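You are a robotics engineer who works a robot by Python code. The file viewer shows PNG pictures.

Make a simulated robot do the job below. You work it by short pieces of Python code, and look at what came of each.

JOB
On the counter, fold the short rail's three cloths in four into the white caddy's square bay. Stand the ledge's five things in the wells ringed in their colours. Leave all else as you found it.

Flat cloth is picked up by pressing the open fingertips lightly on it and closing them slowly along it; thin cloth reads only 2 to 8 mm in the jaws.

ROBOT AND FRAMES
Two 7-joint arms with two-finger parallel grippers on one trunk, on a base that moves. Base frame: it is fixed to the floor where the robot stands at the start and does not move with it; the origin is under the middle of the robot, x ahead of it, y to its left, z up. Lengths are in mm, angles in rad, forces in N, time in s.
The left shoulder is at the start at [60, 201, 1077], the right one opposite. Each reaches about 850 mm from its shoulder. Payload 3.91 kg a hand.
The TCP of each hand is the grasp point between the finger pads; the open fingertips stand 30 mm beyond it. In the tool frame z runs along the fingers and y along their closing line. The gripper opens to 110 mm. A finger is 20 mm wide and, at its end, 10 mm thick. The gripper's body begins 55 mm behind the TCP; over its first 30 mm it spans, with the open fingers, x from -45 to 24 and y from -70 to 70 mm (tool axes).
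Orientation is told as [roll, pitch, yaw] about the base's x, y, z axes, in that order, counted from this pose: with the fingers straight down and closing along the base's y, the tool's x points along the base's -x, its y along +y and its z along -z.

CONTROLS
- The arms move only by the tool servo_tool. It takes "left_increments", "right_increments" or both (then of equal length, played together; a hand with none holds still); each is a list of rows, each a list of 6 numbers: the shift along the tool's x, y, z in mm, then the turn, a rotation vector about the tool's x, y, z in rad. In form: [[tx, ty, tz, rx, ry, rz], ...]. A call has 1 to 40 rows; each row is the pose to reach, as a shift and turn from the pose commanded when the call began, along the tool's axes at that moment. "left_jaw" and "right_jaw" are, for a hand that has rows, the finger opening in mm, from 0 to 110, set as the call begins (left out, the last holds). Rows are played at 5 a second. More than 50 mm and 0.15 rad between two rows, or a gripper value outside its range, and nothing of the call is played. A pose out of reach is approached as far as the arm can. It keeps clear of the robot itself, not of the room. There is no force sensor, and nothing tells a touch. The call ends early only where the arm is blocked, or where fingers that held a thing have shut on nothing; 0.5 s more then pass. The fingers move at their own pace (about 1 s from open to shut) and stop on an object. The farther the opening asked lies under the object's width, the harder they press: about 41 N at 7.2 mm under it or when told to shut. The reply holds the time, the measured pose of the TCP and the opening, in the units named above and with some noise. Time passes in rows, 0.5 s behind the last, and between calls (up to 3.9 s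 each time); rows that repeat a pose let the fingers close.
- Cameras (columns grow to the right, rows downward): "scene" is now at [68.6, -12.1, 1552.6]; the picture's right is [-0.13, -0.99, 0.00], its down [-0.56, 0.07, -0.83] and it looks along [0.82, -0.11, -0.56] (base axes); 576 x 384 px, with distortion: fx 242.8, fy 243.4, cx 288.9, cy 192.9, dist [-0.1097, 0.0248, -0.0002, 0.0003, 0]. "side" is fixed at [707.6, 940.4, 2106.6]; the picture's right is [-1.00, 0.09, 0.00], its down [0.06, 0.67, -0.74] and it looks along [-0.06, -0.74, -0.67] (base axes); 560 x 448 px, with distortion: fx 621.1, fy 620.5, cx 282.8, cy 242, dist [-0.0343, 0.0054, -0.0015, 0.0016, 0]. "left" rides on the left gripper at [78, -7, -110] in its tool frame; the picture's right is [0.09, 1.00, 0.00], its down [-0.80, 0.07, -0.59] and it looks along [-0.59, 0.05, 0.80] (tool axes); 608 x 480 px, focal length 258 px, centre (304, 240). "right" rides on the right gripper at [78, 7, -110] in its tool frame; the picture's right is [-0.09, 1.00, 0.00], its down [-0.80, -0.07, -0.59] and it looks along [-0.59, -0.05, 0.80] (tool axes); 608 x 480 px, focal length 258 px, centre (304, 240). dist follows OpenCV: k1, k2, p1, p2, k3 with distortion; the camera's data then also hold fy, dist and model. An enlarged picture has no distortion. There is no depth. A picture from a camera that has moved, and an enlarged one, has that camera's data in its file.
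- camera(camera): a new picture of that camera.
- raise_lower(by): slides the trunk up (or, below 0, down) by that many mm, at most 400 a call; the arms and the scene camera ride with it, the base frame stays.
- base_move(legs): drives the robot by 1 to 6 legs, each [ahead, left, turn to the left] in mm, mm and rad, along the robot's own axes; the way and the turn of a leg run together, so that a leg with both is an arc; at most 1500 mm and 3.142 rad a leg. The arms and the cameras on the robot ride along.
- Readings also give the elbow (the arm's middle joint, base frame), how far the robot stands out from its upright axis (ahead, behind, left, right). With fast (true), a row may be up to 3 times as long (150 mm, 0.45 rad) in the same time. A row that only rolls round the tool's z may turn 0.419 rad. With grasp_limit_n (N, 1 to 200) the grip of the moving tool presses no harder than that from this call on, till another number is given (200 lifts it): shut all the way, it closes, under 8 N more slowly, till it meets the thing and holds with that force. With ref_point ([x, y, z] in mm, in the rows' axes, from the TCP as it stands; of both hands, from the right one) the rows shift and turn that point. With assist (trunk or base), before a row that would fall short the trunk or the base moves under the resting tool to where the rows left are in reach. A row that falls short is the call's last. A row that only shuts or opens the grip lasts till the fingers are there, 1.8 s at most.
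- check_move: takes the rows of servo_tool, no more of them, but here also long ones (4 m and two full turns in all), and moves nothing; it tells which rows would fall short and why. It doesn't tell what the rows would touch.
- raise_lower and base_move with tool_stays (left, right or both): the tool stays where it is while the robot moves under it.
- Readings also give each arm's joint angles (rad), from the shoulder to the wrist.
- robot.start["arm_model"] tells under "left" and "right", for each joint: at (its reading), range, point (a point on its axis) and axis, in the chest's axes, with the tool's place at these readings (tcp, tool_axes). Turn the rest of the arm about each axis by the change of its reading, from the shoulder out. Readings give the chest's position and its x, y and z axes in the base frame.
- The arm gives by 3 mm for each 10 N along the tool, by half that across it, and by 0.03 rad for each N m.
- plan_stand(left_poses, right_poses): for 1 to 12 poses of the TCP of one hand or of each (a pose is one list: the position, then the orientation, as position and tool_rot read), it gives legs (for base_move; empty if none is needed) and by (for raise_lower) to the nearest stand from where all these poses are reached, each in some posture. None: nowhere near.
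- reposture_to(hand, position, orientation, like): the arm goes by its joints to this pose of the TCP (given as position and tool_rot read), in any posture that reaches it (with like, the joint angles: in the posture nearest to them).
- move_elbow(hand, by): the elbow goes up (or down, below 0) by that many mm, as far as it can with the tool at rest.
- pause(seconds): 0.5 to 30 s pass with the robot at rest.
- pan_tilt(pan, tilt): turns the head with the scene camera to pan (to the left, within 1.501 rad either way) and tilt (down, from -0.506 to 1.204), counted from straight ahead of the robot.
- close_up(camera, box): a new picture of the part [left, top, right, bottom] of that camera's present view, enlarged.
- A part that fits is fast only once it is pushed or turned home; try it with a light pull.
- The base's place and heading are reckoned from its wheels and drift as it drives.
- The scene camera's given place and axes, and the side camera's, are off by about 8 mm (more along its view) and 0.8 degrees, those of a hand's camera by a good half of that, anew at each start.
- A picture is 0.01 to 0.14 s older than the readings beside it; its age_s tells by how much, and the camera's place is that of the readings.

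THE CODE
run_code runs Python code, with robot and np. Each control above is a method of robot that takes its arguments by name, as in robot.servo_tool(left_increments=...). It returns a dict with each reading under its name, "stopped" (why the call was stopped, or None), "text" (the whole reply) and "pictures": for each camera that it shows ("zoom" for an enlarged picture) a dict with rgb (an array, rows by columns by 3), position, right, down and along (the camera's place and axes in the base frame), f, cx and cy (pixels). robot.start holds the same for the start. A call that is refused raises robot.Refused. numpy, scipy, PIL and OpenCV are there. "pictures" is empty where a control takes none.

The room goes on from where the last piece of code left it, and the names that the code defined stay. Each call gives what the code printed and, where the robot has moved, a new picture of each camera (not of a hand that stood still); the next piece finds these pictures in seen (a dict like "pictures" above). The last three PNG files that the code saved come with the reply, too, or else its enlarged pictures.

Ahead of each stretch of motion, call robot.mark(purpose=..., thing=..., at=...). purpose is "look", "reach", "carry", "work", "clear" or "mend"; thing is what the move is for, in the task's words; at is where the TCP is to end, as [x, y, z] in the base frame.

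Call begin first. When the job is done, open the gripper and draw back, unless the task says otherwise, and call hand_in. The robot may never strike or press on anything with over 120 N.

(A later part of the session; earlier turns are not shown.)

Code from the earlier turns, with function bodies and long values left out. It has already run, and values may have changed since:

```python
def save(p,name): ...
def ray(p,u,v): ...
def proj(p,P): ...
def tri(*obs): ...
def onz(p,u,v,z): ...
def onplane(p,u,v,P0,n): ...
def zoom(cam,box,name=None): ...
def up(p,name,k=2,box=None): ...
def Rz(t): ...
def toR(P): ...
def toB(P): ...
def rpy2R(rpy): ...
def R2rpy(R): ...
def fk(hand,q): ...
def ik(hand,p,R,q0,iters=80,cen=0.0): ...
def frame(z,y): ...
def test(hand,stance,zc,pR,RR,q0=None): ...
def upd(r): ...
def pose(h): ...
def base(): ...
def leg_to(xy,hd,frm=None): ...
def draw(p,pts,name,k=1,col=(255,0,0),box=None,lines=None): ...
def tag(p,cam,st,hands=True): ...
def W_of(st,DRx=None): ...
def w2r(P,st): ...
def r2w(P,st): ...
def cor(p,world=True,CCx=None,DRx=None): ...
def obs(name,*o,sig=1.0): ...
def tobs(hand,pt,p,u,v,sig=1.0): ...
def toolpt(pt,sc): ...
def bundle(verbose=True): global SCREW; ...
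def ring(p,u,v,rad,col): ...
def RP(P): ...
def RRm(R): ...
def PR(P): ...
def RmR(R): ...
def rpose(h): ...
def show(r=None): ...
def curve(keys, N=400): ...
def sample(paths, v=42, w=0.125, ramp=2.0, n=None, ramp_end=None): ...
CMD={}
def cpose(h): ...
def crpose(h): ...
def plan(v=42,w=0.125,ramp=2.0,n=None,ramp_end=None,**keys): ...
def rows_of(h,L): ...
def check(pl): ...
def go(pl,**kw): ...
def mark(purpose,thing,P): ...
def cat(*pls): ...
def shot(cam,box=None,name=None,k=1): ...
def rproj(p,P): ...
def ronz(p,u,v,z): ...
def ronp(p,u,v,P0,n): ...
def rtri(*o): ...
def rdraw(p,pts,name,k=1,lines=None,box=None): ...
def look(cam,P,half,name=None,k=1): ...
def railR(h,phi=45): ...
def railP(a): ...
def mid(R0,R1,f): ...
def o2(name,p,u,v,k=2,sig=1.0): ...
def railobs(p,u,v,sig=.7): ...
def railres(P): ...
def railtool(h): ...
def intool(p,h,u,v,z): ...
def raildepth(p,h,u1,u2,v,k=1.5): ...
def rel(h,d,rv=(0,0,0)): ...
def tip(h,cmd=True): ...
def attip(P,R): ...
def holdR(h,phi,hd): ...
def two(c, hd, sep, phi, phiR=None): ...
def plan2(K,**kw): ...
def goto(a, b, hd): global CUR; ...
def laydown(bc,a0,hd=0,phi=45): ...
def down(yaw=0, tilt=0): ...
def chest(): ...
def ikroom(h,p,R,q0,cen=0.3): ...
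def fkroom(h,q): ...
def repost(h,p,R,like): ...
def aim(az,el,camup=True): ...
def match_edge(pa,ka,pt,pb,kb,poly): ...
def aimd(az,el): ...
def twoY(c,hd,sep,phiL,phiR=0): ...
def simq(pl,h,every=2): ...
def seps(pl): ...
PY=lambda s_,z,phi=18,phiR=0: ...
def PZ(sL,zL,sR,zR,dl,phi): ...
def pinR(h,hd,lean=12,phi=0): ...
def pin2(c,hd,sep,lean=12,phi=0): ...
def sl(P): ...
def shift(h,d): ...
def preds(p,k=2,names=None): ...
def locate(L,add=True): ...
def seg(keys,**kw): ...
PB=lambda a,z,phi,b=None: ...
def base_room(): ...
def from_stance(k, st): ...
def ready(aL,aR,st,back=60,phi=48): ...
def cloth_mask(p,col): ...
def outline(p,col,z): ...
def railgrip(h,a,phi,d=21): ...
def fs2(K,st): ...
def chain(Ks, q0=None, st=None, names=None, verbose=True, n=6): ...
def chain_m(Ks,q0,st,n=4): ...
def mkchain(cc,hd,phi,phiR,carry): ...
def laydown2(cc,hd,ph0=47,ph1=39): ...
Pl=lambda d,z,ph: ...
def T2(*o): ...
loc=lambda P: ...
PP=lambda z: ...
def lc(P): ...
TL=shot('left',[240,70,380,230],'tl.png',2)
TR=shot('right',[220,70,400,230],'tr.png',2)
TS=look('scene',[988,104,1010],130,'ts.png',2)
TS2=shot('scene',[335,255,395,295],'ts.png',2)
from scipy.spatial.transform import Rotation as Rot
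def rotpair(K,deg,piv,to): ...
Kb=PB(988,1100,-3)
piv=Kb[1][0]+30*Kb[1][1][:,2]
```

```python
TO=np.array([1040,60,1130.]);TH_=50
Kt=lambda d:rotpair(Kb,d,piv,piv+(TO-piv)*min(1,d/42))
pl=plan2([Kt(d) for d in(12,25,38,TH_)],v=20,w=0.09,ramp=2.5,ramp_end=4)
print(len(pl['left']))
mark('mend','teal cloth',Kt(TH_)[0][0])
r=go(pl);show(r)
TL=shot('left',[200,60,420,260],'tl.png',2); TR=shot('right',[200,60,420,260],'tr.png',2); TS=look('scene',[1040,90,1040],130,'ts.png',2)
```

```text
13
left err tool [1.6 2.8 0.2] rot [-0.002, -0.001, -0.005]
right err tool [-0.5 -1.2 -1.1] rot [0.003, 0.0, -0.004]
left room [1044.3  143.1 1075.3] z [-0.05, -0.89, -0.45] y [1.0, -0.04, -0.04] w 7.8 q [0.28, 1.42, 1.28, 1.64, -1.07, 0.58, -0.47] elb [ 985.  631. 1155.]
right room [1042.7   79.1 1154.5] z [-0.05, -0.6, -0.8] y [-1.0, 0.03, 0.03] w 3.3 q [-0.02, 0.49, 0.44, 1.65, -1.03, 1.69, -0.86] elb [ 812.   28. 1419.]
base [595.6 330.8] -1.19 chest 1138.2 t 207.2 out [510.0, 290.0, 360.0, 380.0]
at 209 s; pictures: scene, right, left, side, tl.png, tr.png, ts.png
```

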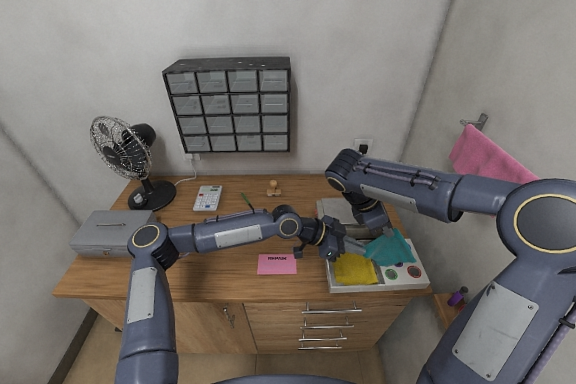

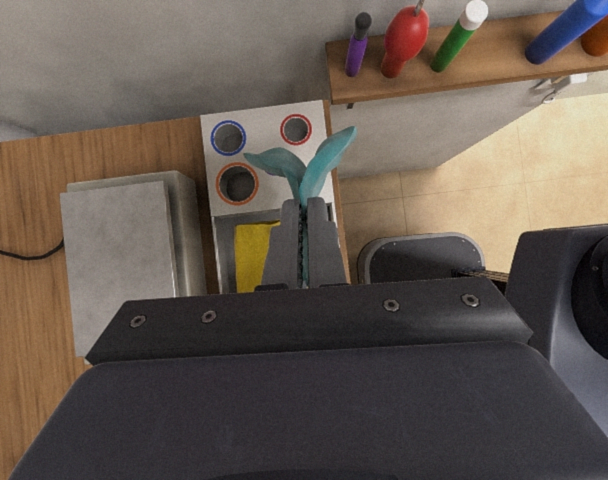

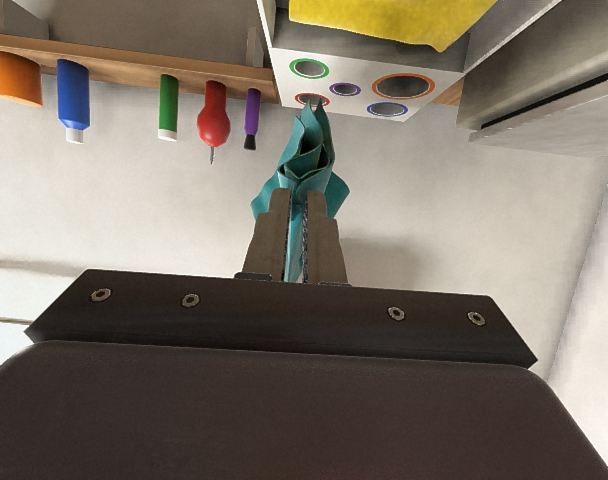

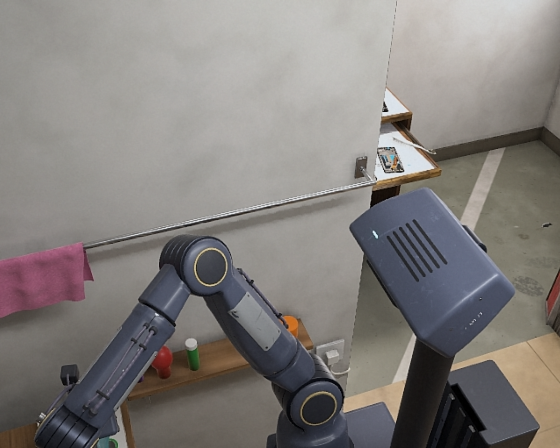

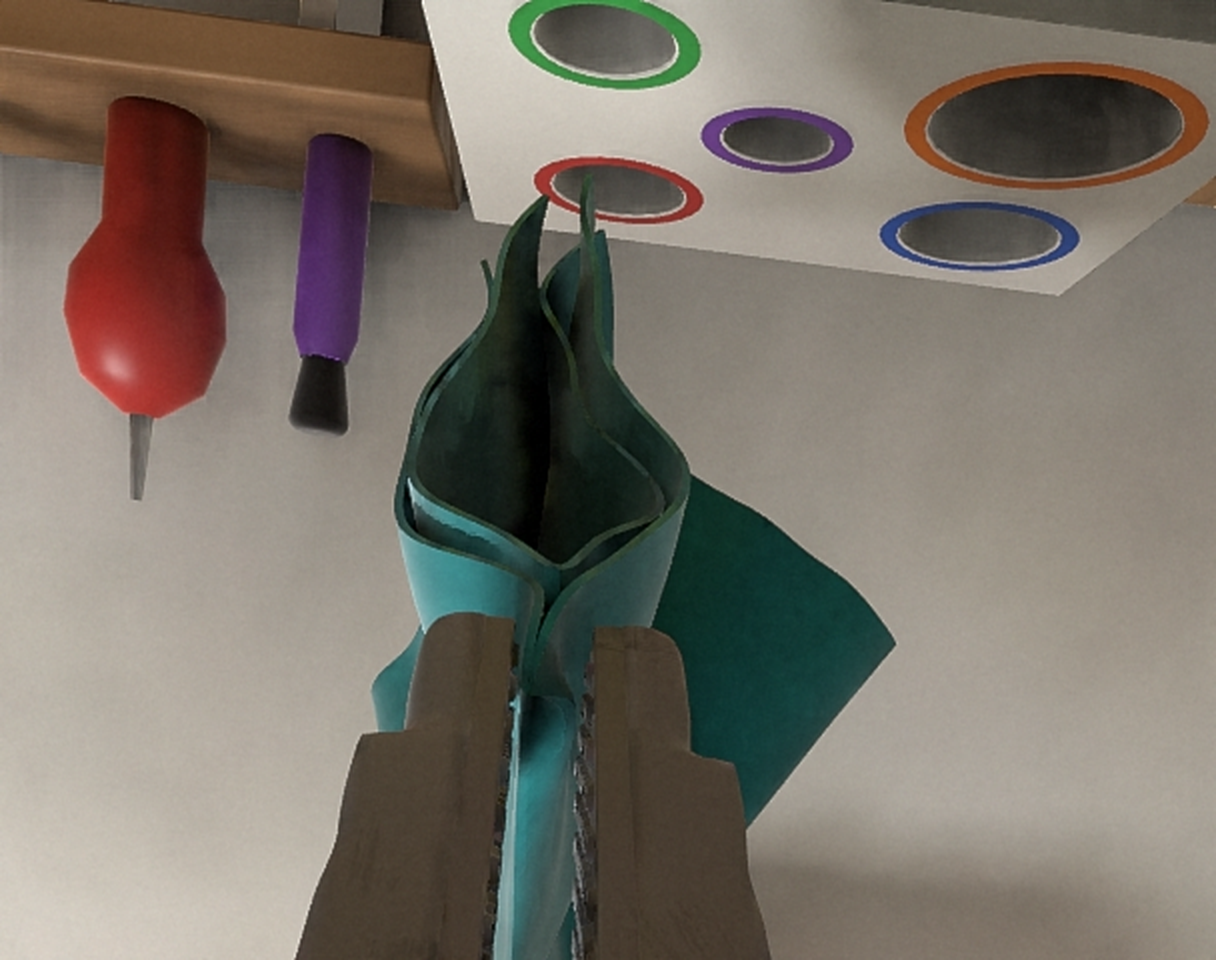

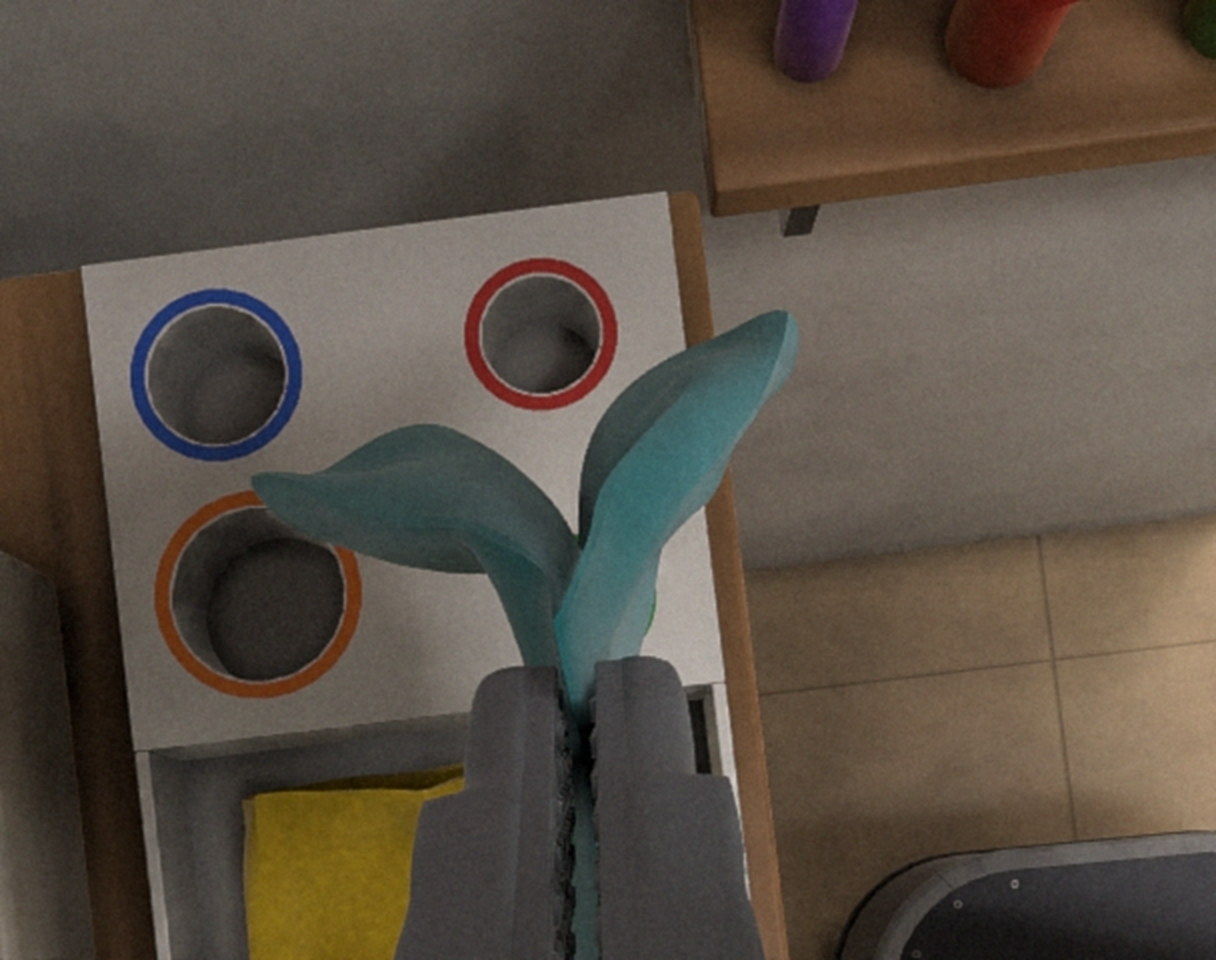

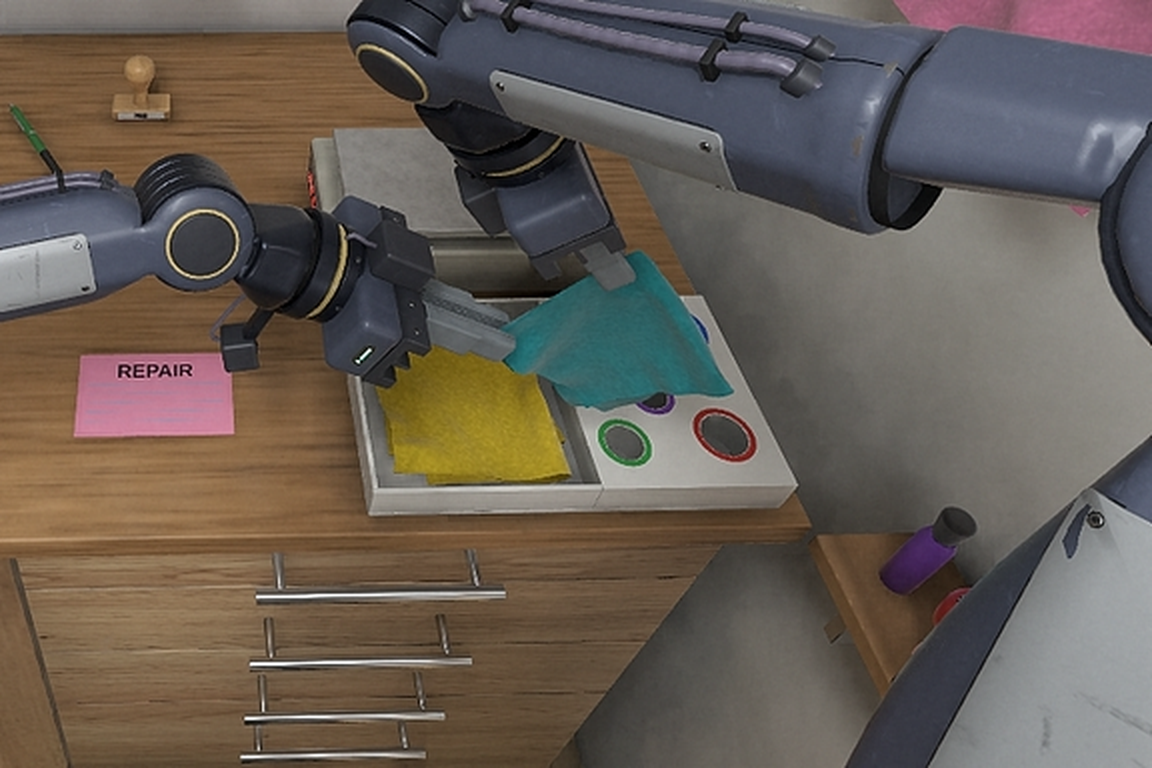

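```python
P_,R_=rpose('left')
def onx(p,h,u,v,x):
    P,R=rpose(h);X=ronp(p,u,v,P+x*R[:,0],R[:,0]);return (R.T@(X-P)).round(1)
for nm,u,v in(('in apex',562,567),('out apex',528,682),('out wide L',397,510),('out wide R',690,480),('in wide L',412,480),('in wide R',663,510)):
    print(nm,[onx(TL,'left',u/2,v/2,x).tolist() for x in(12,16,20,25)])
W_R=shot('right',[190,90,340,210],'wr.png',2);W_L=shot('left',[270,40,450,130],'wl.png',2);TH_L=shot('left',[140,55,280,175],'thl.png',2);TH_L2=shot('left',[0,35,130,155]);TH_R=shot('right',[330,0,500,90]);TH_R2=shot('right',[490,0,608,90])
```

```text
in apex [[12.0, 0.4, 39.9], [16.0, 0.3, 30.5], [20.0, 0.1, 21.1], [25.0, -0.1, 9.3]]
out apex [[12.0, -2.5, 10.0], [16.0, -2.5, 2.5], [20.0, -2.5, -4.9], [25.0, -2.4, -14.2]]
out wide L [[12.0, -21.3, 53.6], [16.0, -20.0, 43.3], [20.0, -18.8, 32.9], [25.0, -17.2, 20.0]]
out wide R [[12.0, 18.5, 75.4], [16.0, 17.1, 63.6], [20.0, 15.8, 51.9], [25.0, 14.1, 37.2]]
in wide L [[12.0, -20.7, 65.0], [16.0, -19.4, 54.0], [20.0, -18.2, 42.9], [25.0, -16.7, 29.0]]
in wide R [[12.0, 13.9, 62.3], [16.0, 12.9, 51.4], [20.0, 11.8, 40.5], [25.0, 10.5, 26.9]]
at 209 s; pictures: wr.png, wl.png, thl.png
```

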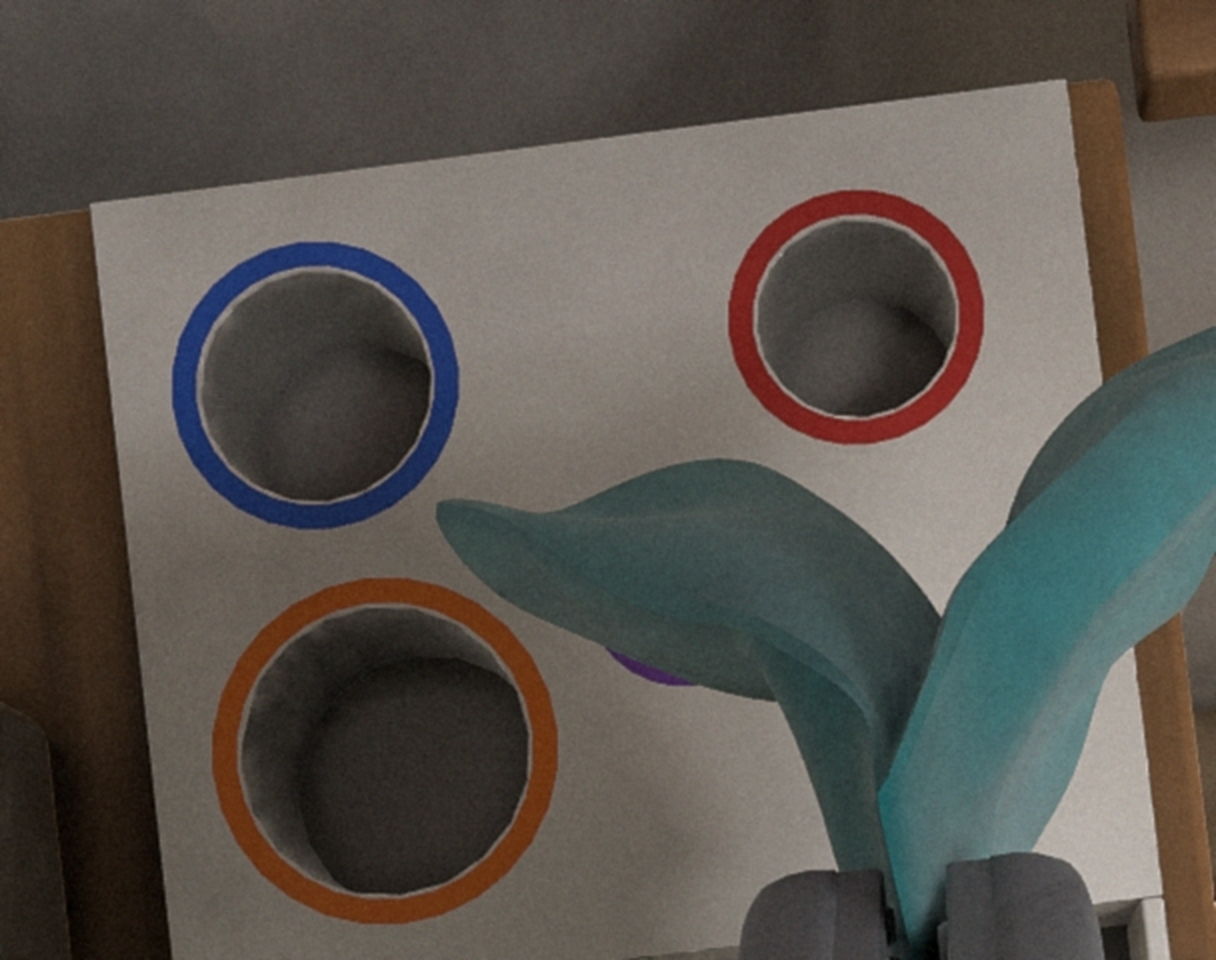

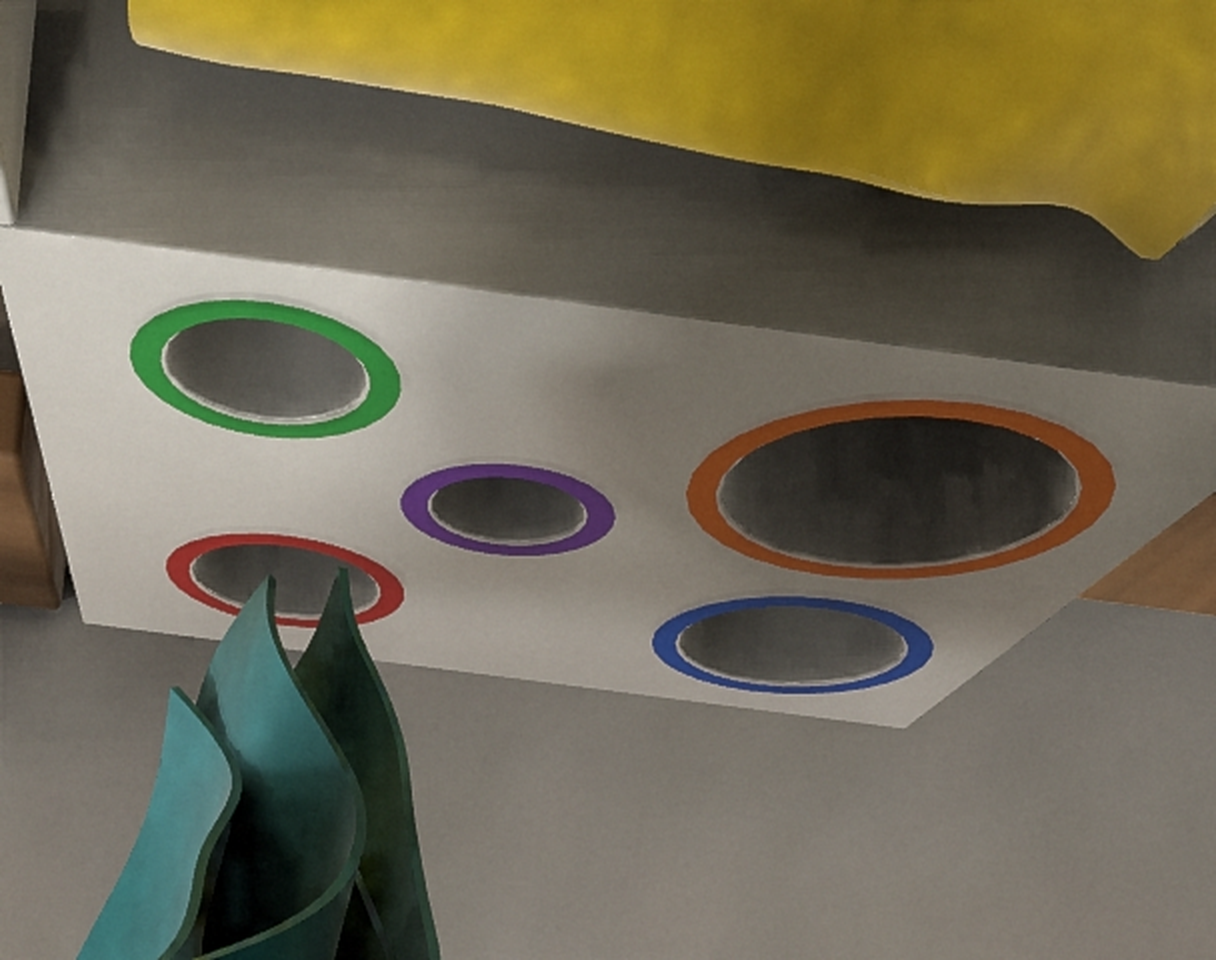

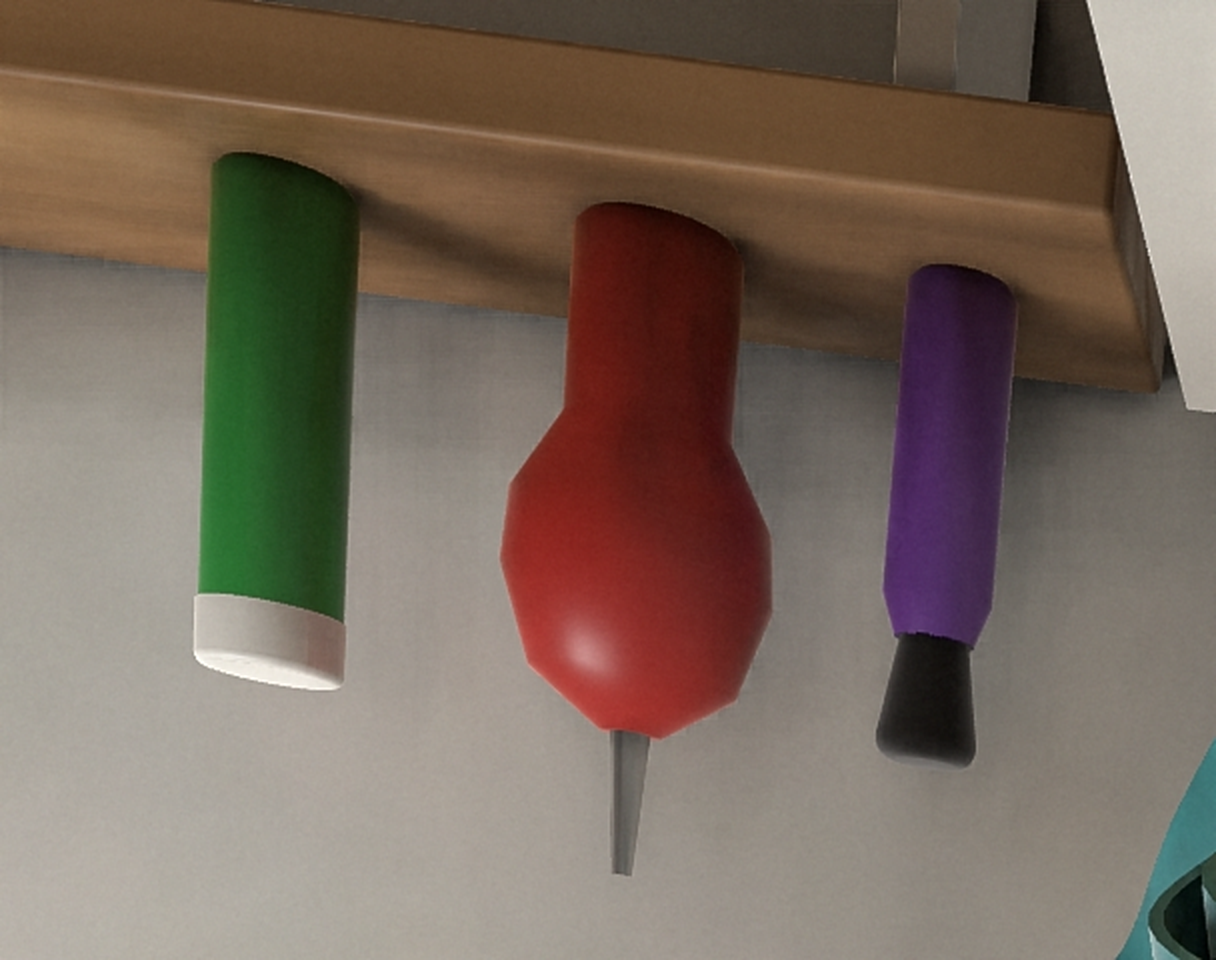

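```python
p,R=crpose('left')
mark('mend','teal cloth',p+12*R[:,2])
r=upd(robot.servo_tool(left_increments=[[0,0,0,0,0,0],[0,-1,2,0,0,0],[0,-2,7,0,0,0],[0,-2,12,0,0,0]],left_jaw=46));CMD.pop('left',None);show(r)
TL=shot('left',[200,60,420,260],'tl.png',2); TS=look('scene',[1040,90,1060],90,'ts.png',2)
```

```text
left room [1041.4  132.5 1069.8] z [-0.05, -0.89, -0.45] y [1.0, -0.04, -0.04] w 45.9 q [0.25, 1.43, 1.26, 1.63, -1.08, 0.56, -0.46] elb [ 987.  621. 1156.]
right room [1042.7   78.6 1154.8] z [-0.05, -0.6, -0.8] y [-1.0, 0.04, 0.03] w 3.3 q [-0.02, 0.49, 0.44, 1.65, -1.03, 1.69, -0.86] elb [ 812.   28. 1419.]
base [595.6 330.8] -1.19 chest 1138.2 t 210.2 out [510.0, 290.0, 350.0, 380.0]
at 210 s; pictures: scene, left, side, tl.png, ts.png
```

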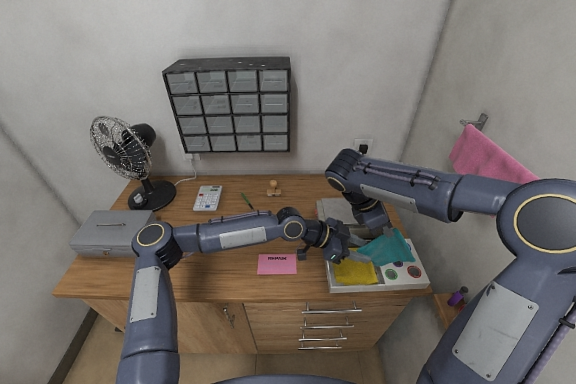

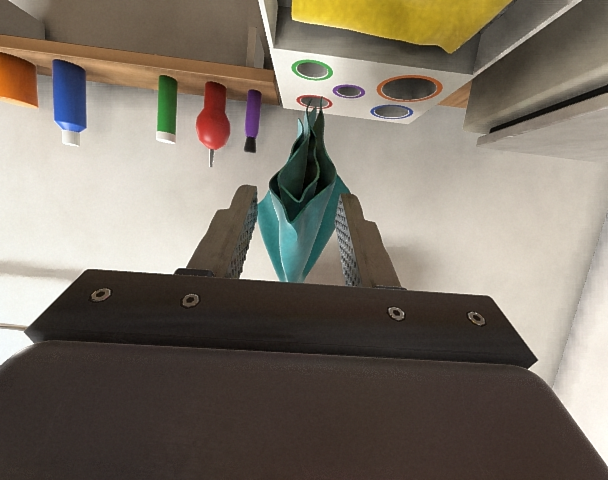

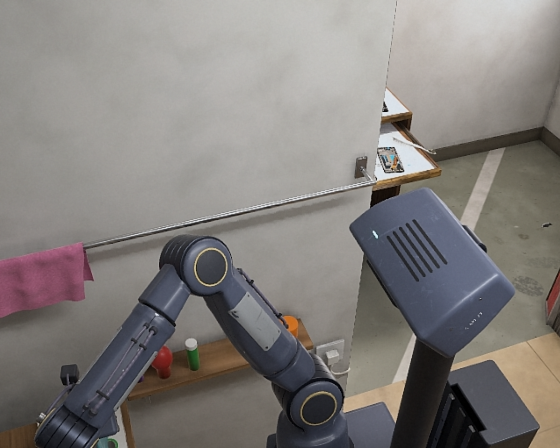

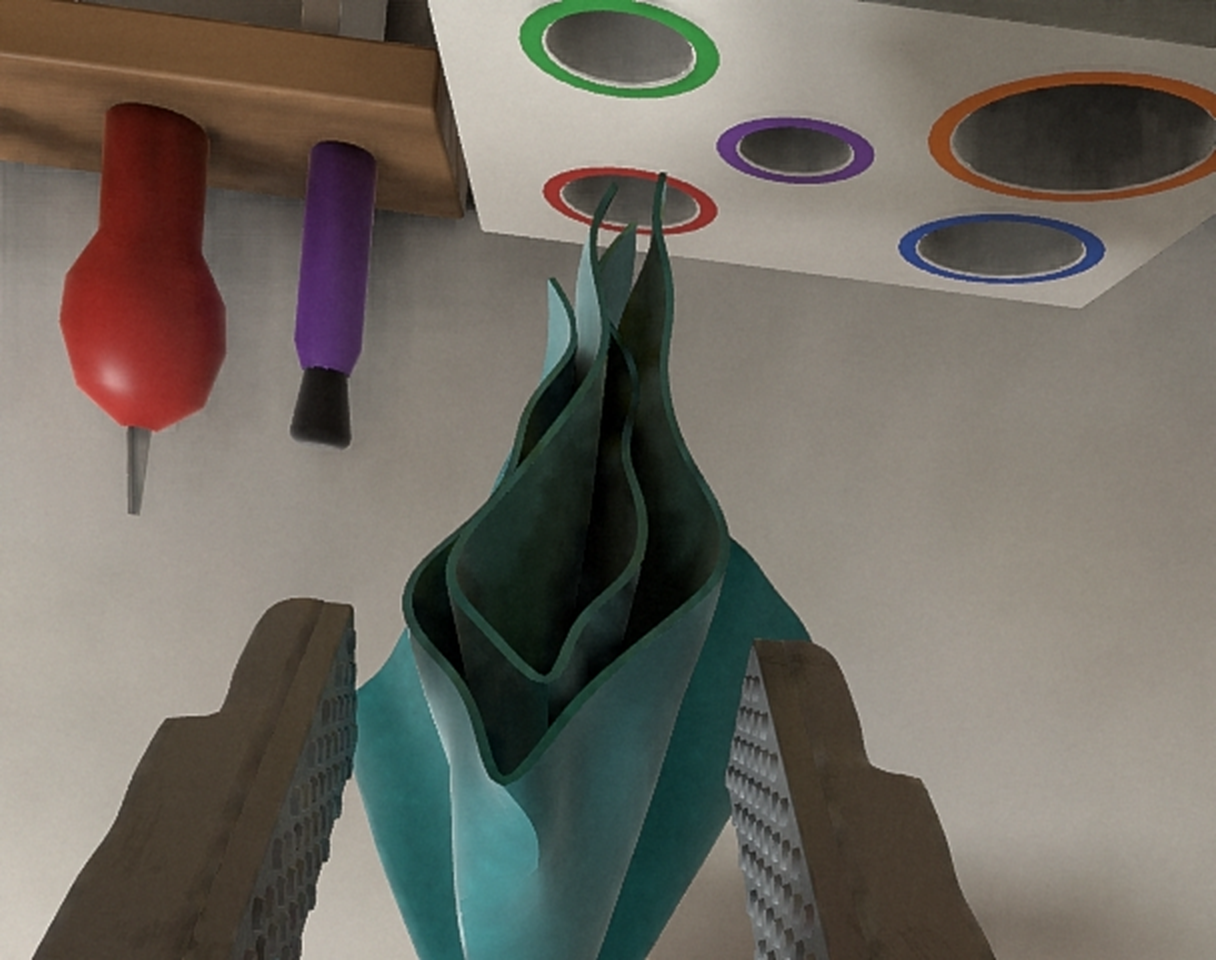

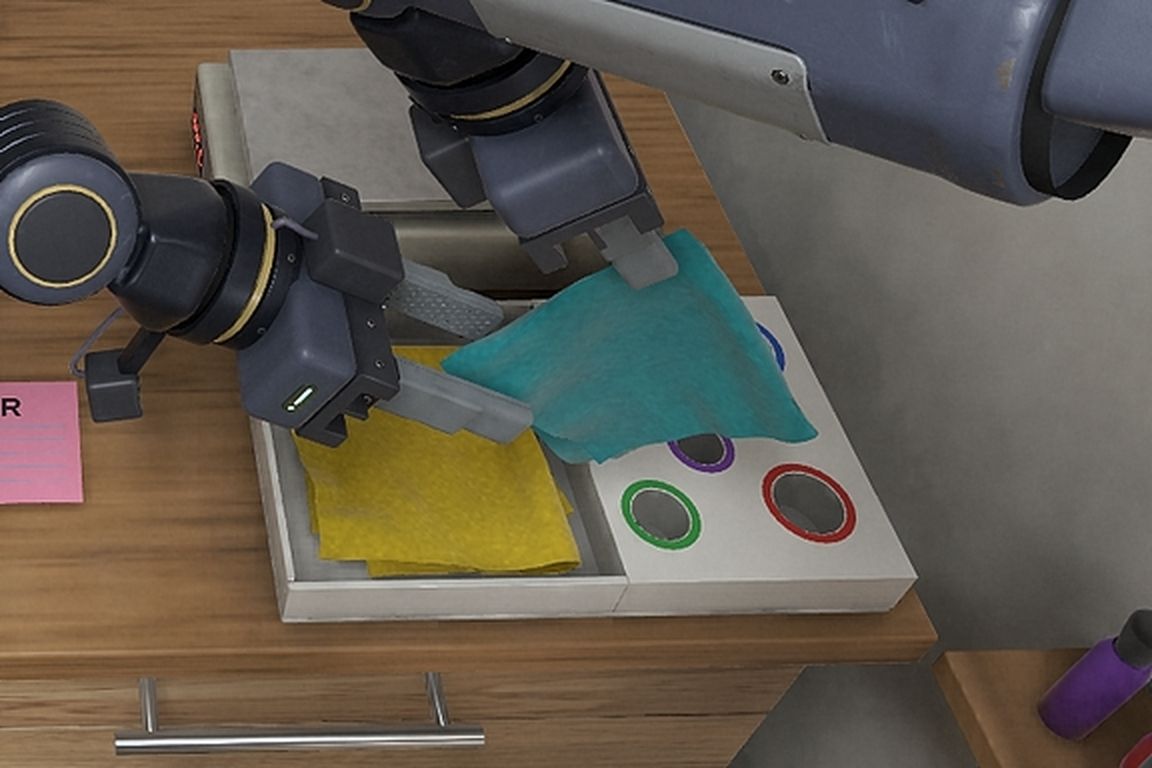

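```python
P_,R_=rpose('left')
X,e=T2((TL,503,783),(TS,442,364));print('out apex',R_.T@(X-P_),e)
for nm,u,v in(('in apex',545,680),('out apex',503,783)):
    print(nm,[onx(TL,'left',u/2,v/2,x).tolist() for x in(8,10,12,14,16,20)])
print('hem corners',R_.T@(T2((TL,552,280),(TS,596,462))[0]-P_))
```

```text
out apex [ 6.6 -4.1 -1.3] [0.3, 0.3]
in apex [[8.0, -0.9, 18.1], [10.0, -0.9, 14.4], [12.0, -1.0, 10.6], [14.0, -1.0, 6.9], [16.0, -1.0, 3.1], [20.0, -1.1, -4.3]]
out apex [[8.0, -4.3, -3.2], [10.0, -4.2, -6.3], [12.0, -4.2, -9.4], [14.0, -4.1, -12.4], [16.0, -4.0, -15.5], [20.0, -3.9, -21.7]]
hem corners [ 30.6  -4.3 107.8]
at 210 s; pictures: none, as the robot has not moved
```

```python
rows=[[-4,-1,0,0,0,0],[-7,-2,0,0,0,0],[-7,-2,0,0,0,0],[-7,-2,0,0,0,0],[-7,-2,0,0,0,0]]
r=upd(robot.servo_tool(left_increments=rows,left_jaw=0,grasp_limit_n=20));CMD.pop('left',None);show(r)
TL=shot('left',[200,60,420,260],'tl.png',2); TS=look('scene',[1040,90,1060],90,'ts.png',2)
```

```text
left room [1040.2  129.2 1076.3] z [-0.05, -0.89, -0.46] y [1.0, -0.04, -0.04] w 15.9 q [0.24, 1.43, 1.28, 1.63, -1.1, 0.57, -0.43] elb [ 988.  617. 1157.]
right room [1042.7   78.7 1154.8] z [-0.05, -0.6, -0.8] y [-1.0, 0.04, 0.03] w 3.3 q [-0.02, 0.5, 0.44, 1.65, -1.03, 1.69, -0.86] elb [ 812.   28. 1420.]
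base [595.6 330.8] -1.19 chest 1139.4 t 212.0 out [510.0, 290.0, 350.0, 380.0]
at 213 s; pictures: scene, left, side, tl.png, ts.png
```

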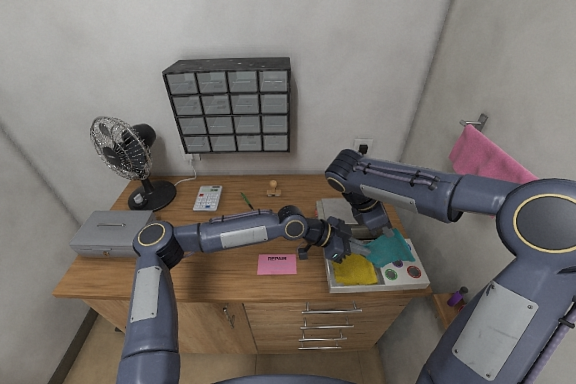

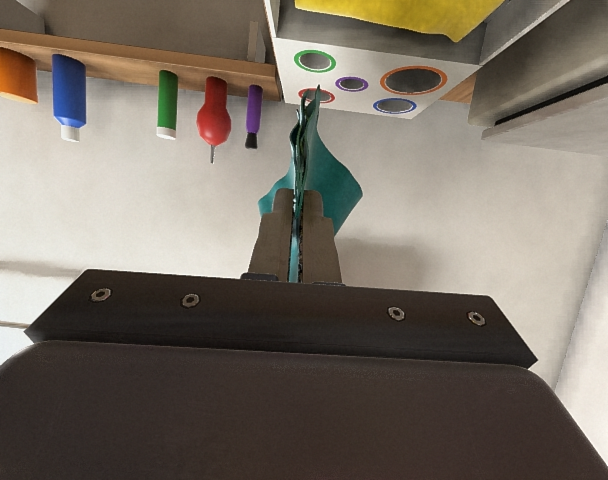

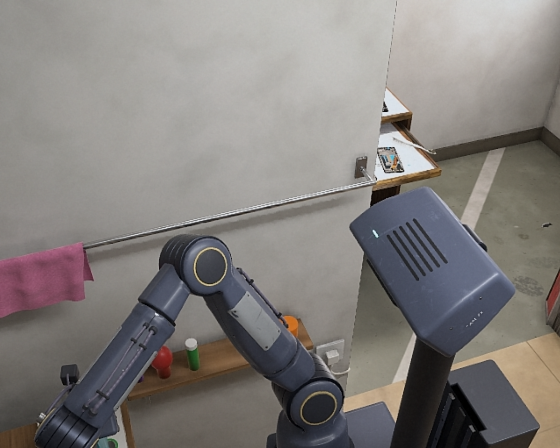

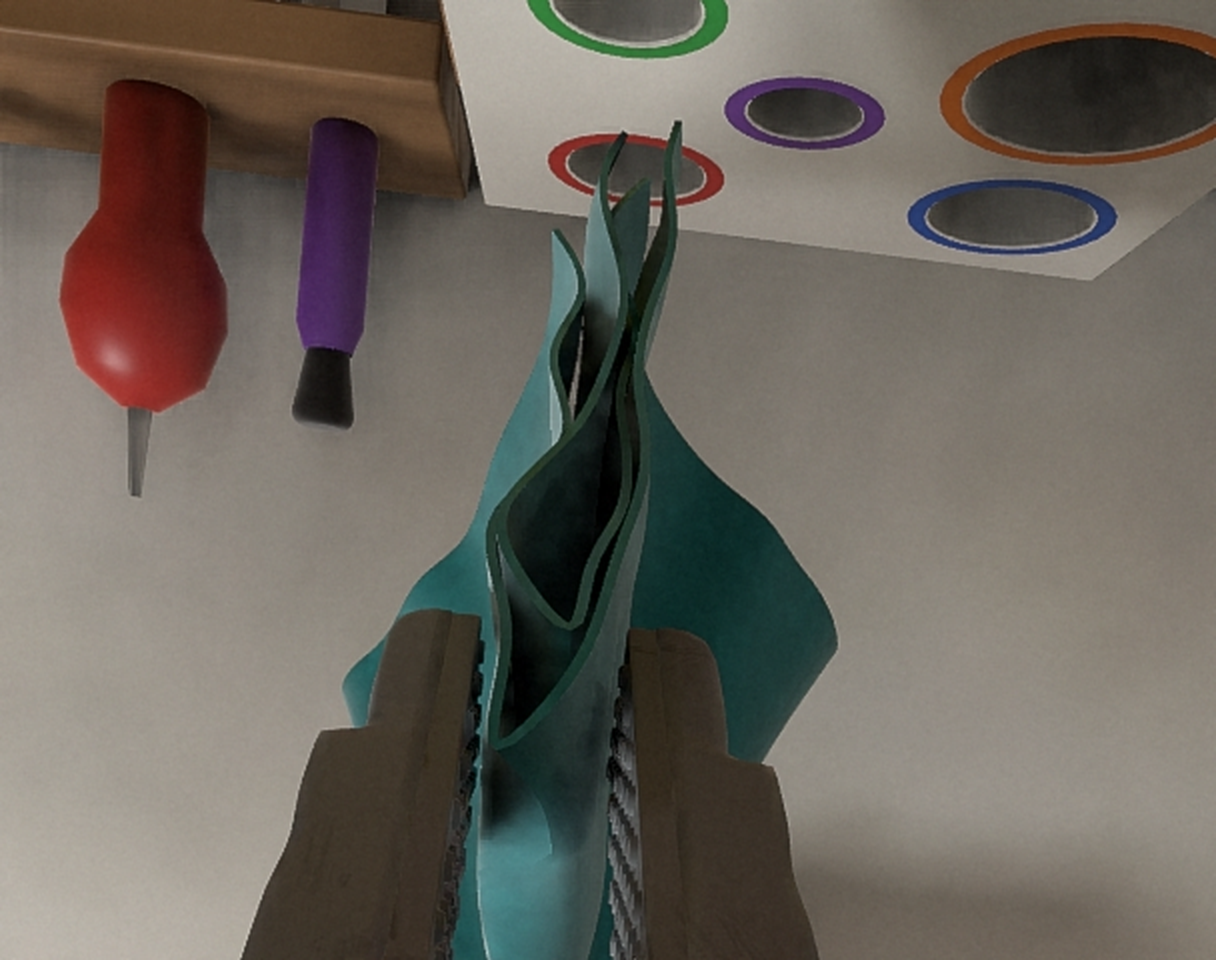

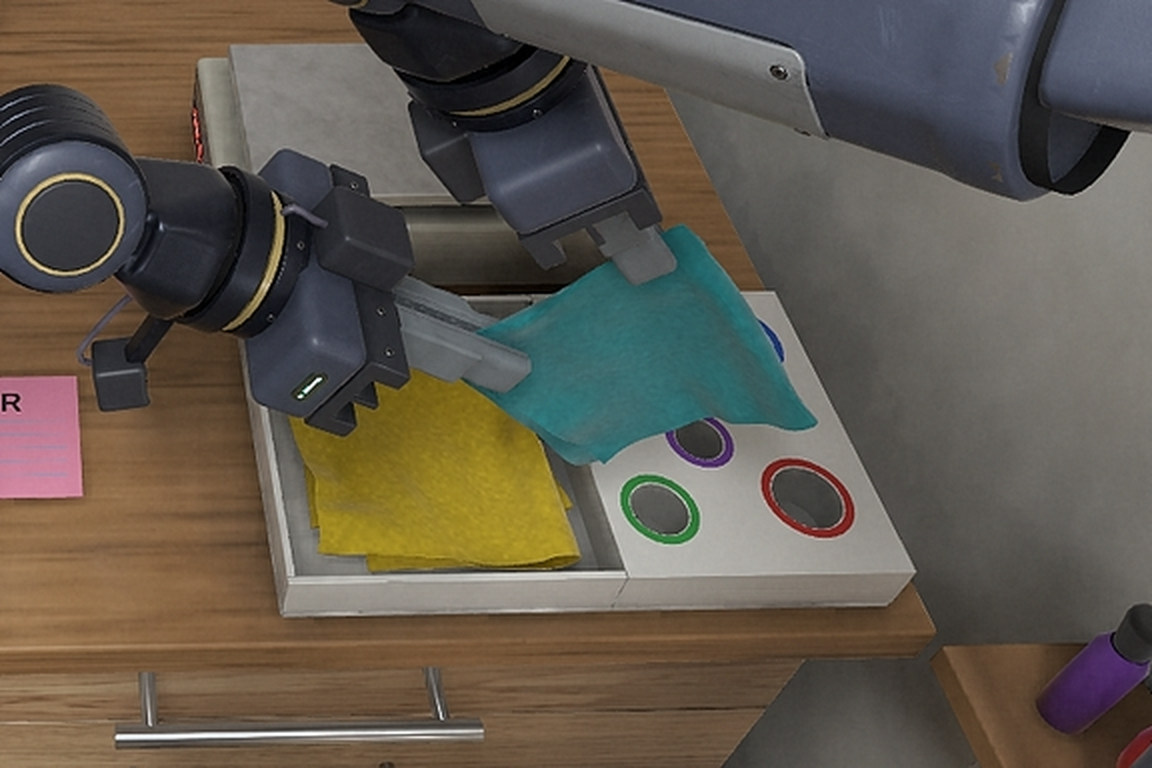

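```python
TL=shot('left',[250,70,360,230],'tl.png',2)
Kn=(crpose('left'),crpose('right'))
tr_=Kn[1][0]+30*Kn[1][1][:,2]
Kl=rotpair(Kn,-TH_,tr_,[988,60.5,1100])
print([(p+30*R[:,2]).round(1).tolist() for p,R in Kl],[np.round(R[:,2],2).tolist() for p,R in Kl])
```

```text
[[986.6, 139.5, 1089.3], [988.0, 60.5, 1100.0]] [[-0.05, -0.22, -0.97], [-0.05, 0.22, -0.97]]
at 213 s; pictures: tl.png
```

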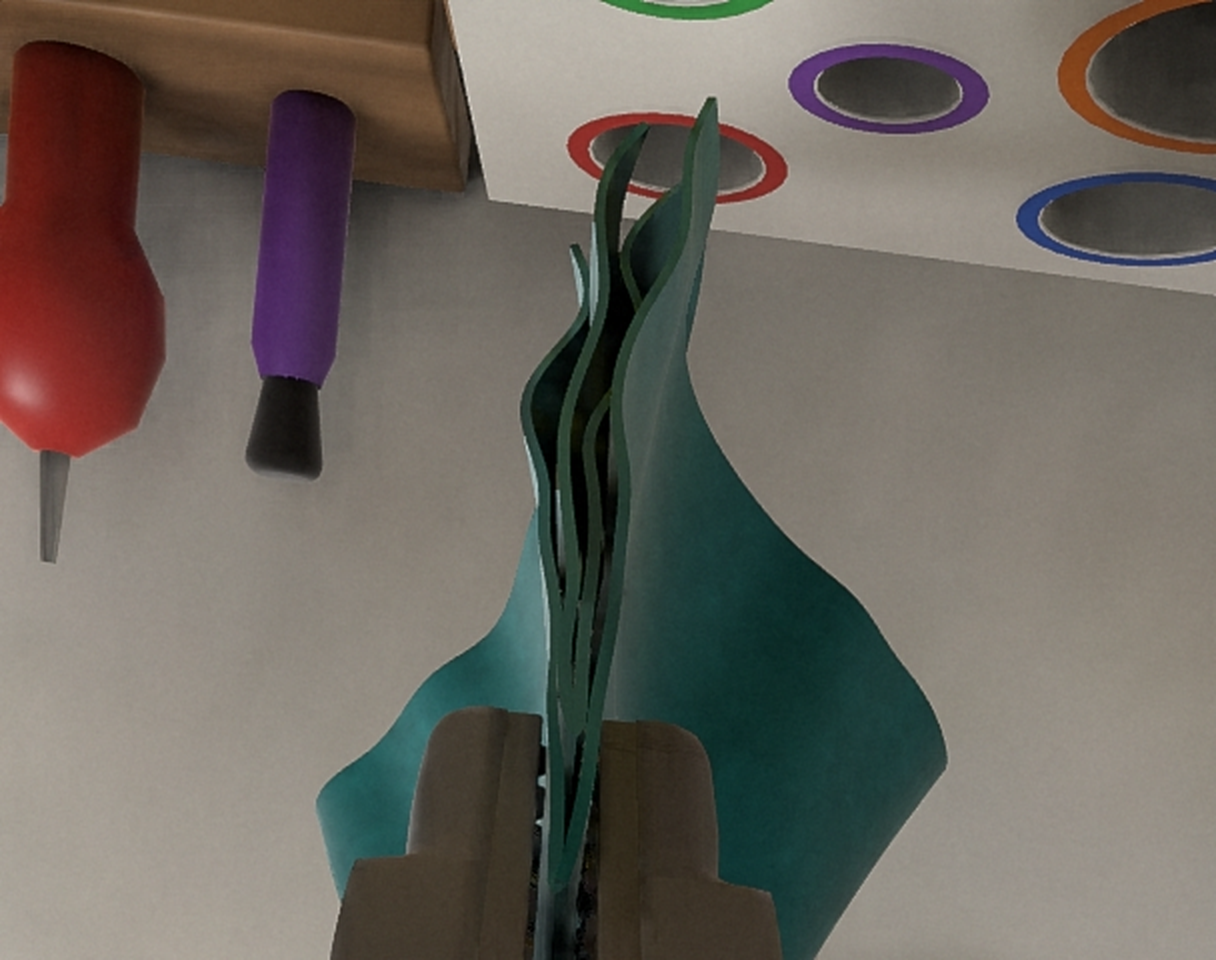

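```python
END=np.array([970,68,1082.])
Kr=lambda d:rotpair(Kn,-d,tr_,tr_+(END-tr_)*(d/TH_)**1.3)
pl=plan2([Kr(d) for d in(12,25,38,TH_)],v=22,w=0.09,ramp=2.5,ramp_end=4)
print(len(pl['left']));simq(pl,'right',4)
mark('carry','teal cloth',Kr(TH_)[0][0])
r=go(pl);show(r)
TL=shot('left',[240,70,380,230],'tl.png',2); TR=shot('right',[220,70,400,230],'tr.png',2); TS=look('scene',[970,110,1020],75,'ts.png',2)
```

```text
13
right ([-0.0, 0.5, 0.4, 1.7, -1.0, 1.7, -0.9], [812.0, 25.0, 1420.0], 0)
right ([0.2, 0.3, 0.5, 1.7, -0.8, 1.5, -1.0], [765.0, -1.0, 1431.0], 0)
right ([0.4, 0.2, 0.5, 1.8, -0.4, 1.2, -1.3], [716.0, -14.0, 1439.0], 0)
right ([0.6, 0.2, 0.5, 1.9, -0.2, 1.2, -1.6], [700.0, -15.0, 1441.0], 0)
left err tool [-0.1 -0.6  0.7] rot [-0.005, -0.0, 0.001]
right err tool [-0.1 -1.3 -1.2] rot [-0.001, 0.002, -0.002]
left room [ 969.6  153.4 1099.8] z [-0.05, -0.22, -0.97] y [1.0, 0.01, -0.05] w 3.9 q [-0.26, 1.09, 1.06, 1.45, -0.96, 1.31, -0.08] elb [ 951.  510. 1312.]
right room [ 972.9   61.  1112.3] z [-0.05, 0.22, -0.97] y [-1.0, -0.0, 0.05] w 3.3 q [0.58, 0.17, 0.51, 1.86, -0.23, 1.19, -1.56] elb [ 699.  -15. 1441.]
base [595.6 330.8] -1.19 chest 1138.3 t 216.2 out [440.0, 290.0, 290.0, 410.0]
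at 217 s; pictures: scene, right, left, side, tl.png, tr.png, ts.png
```

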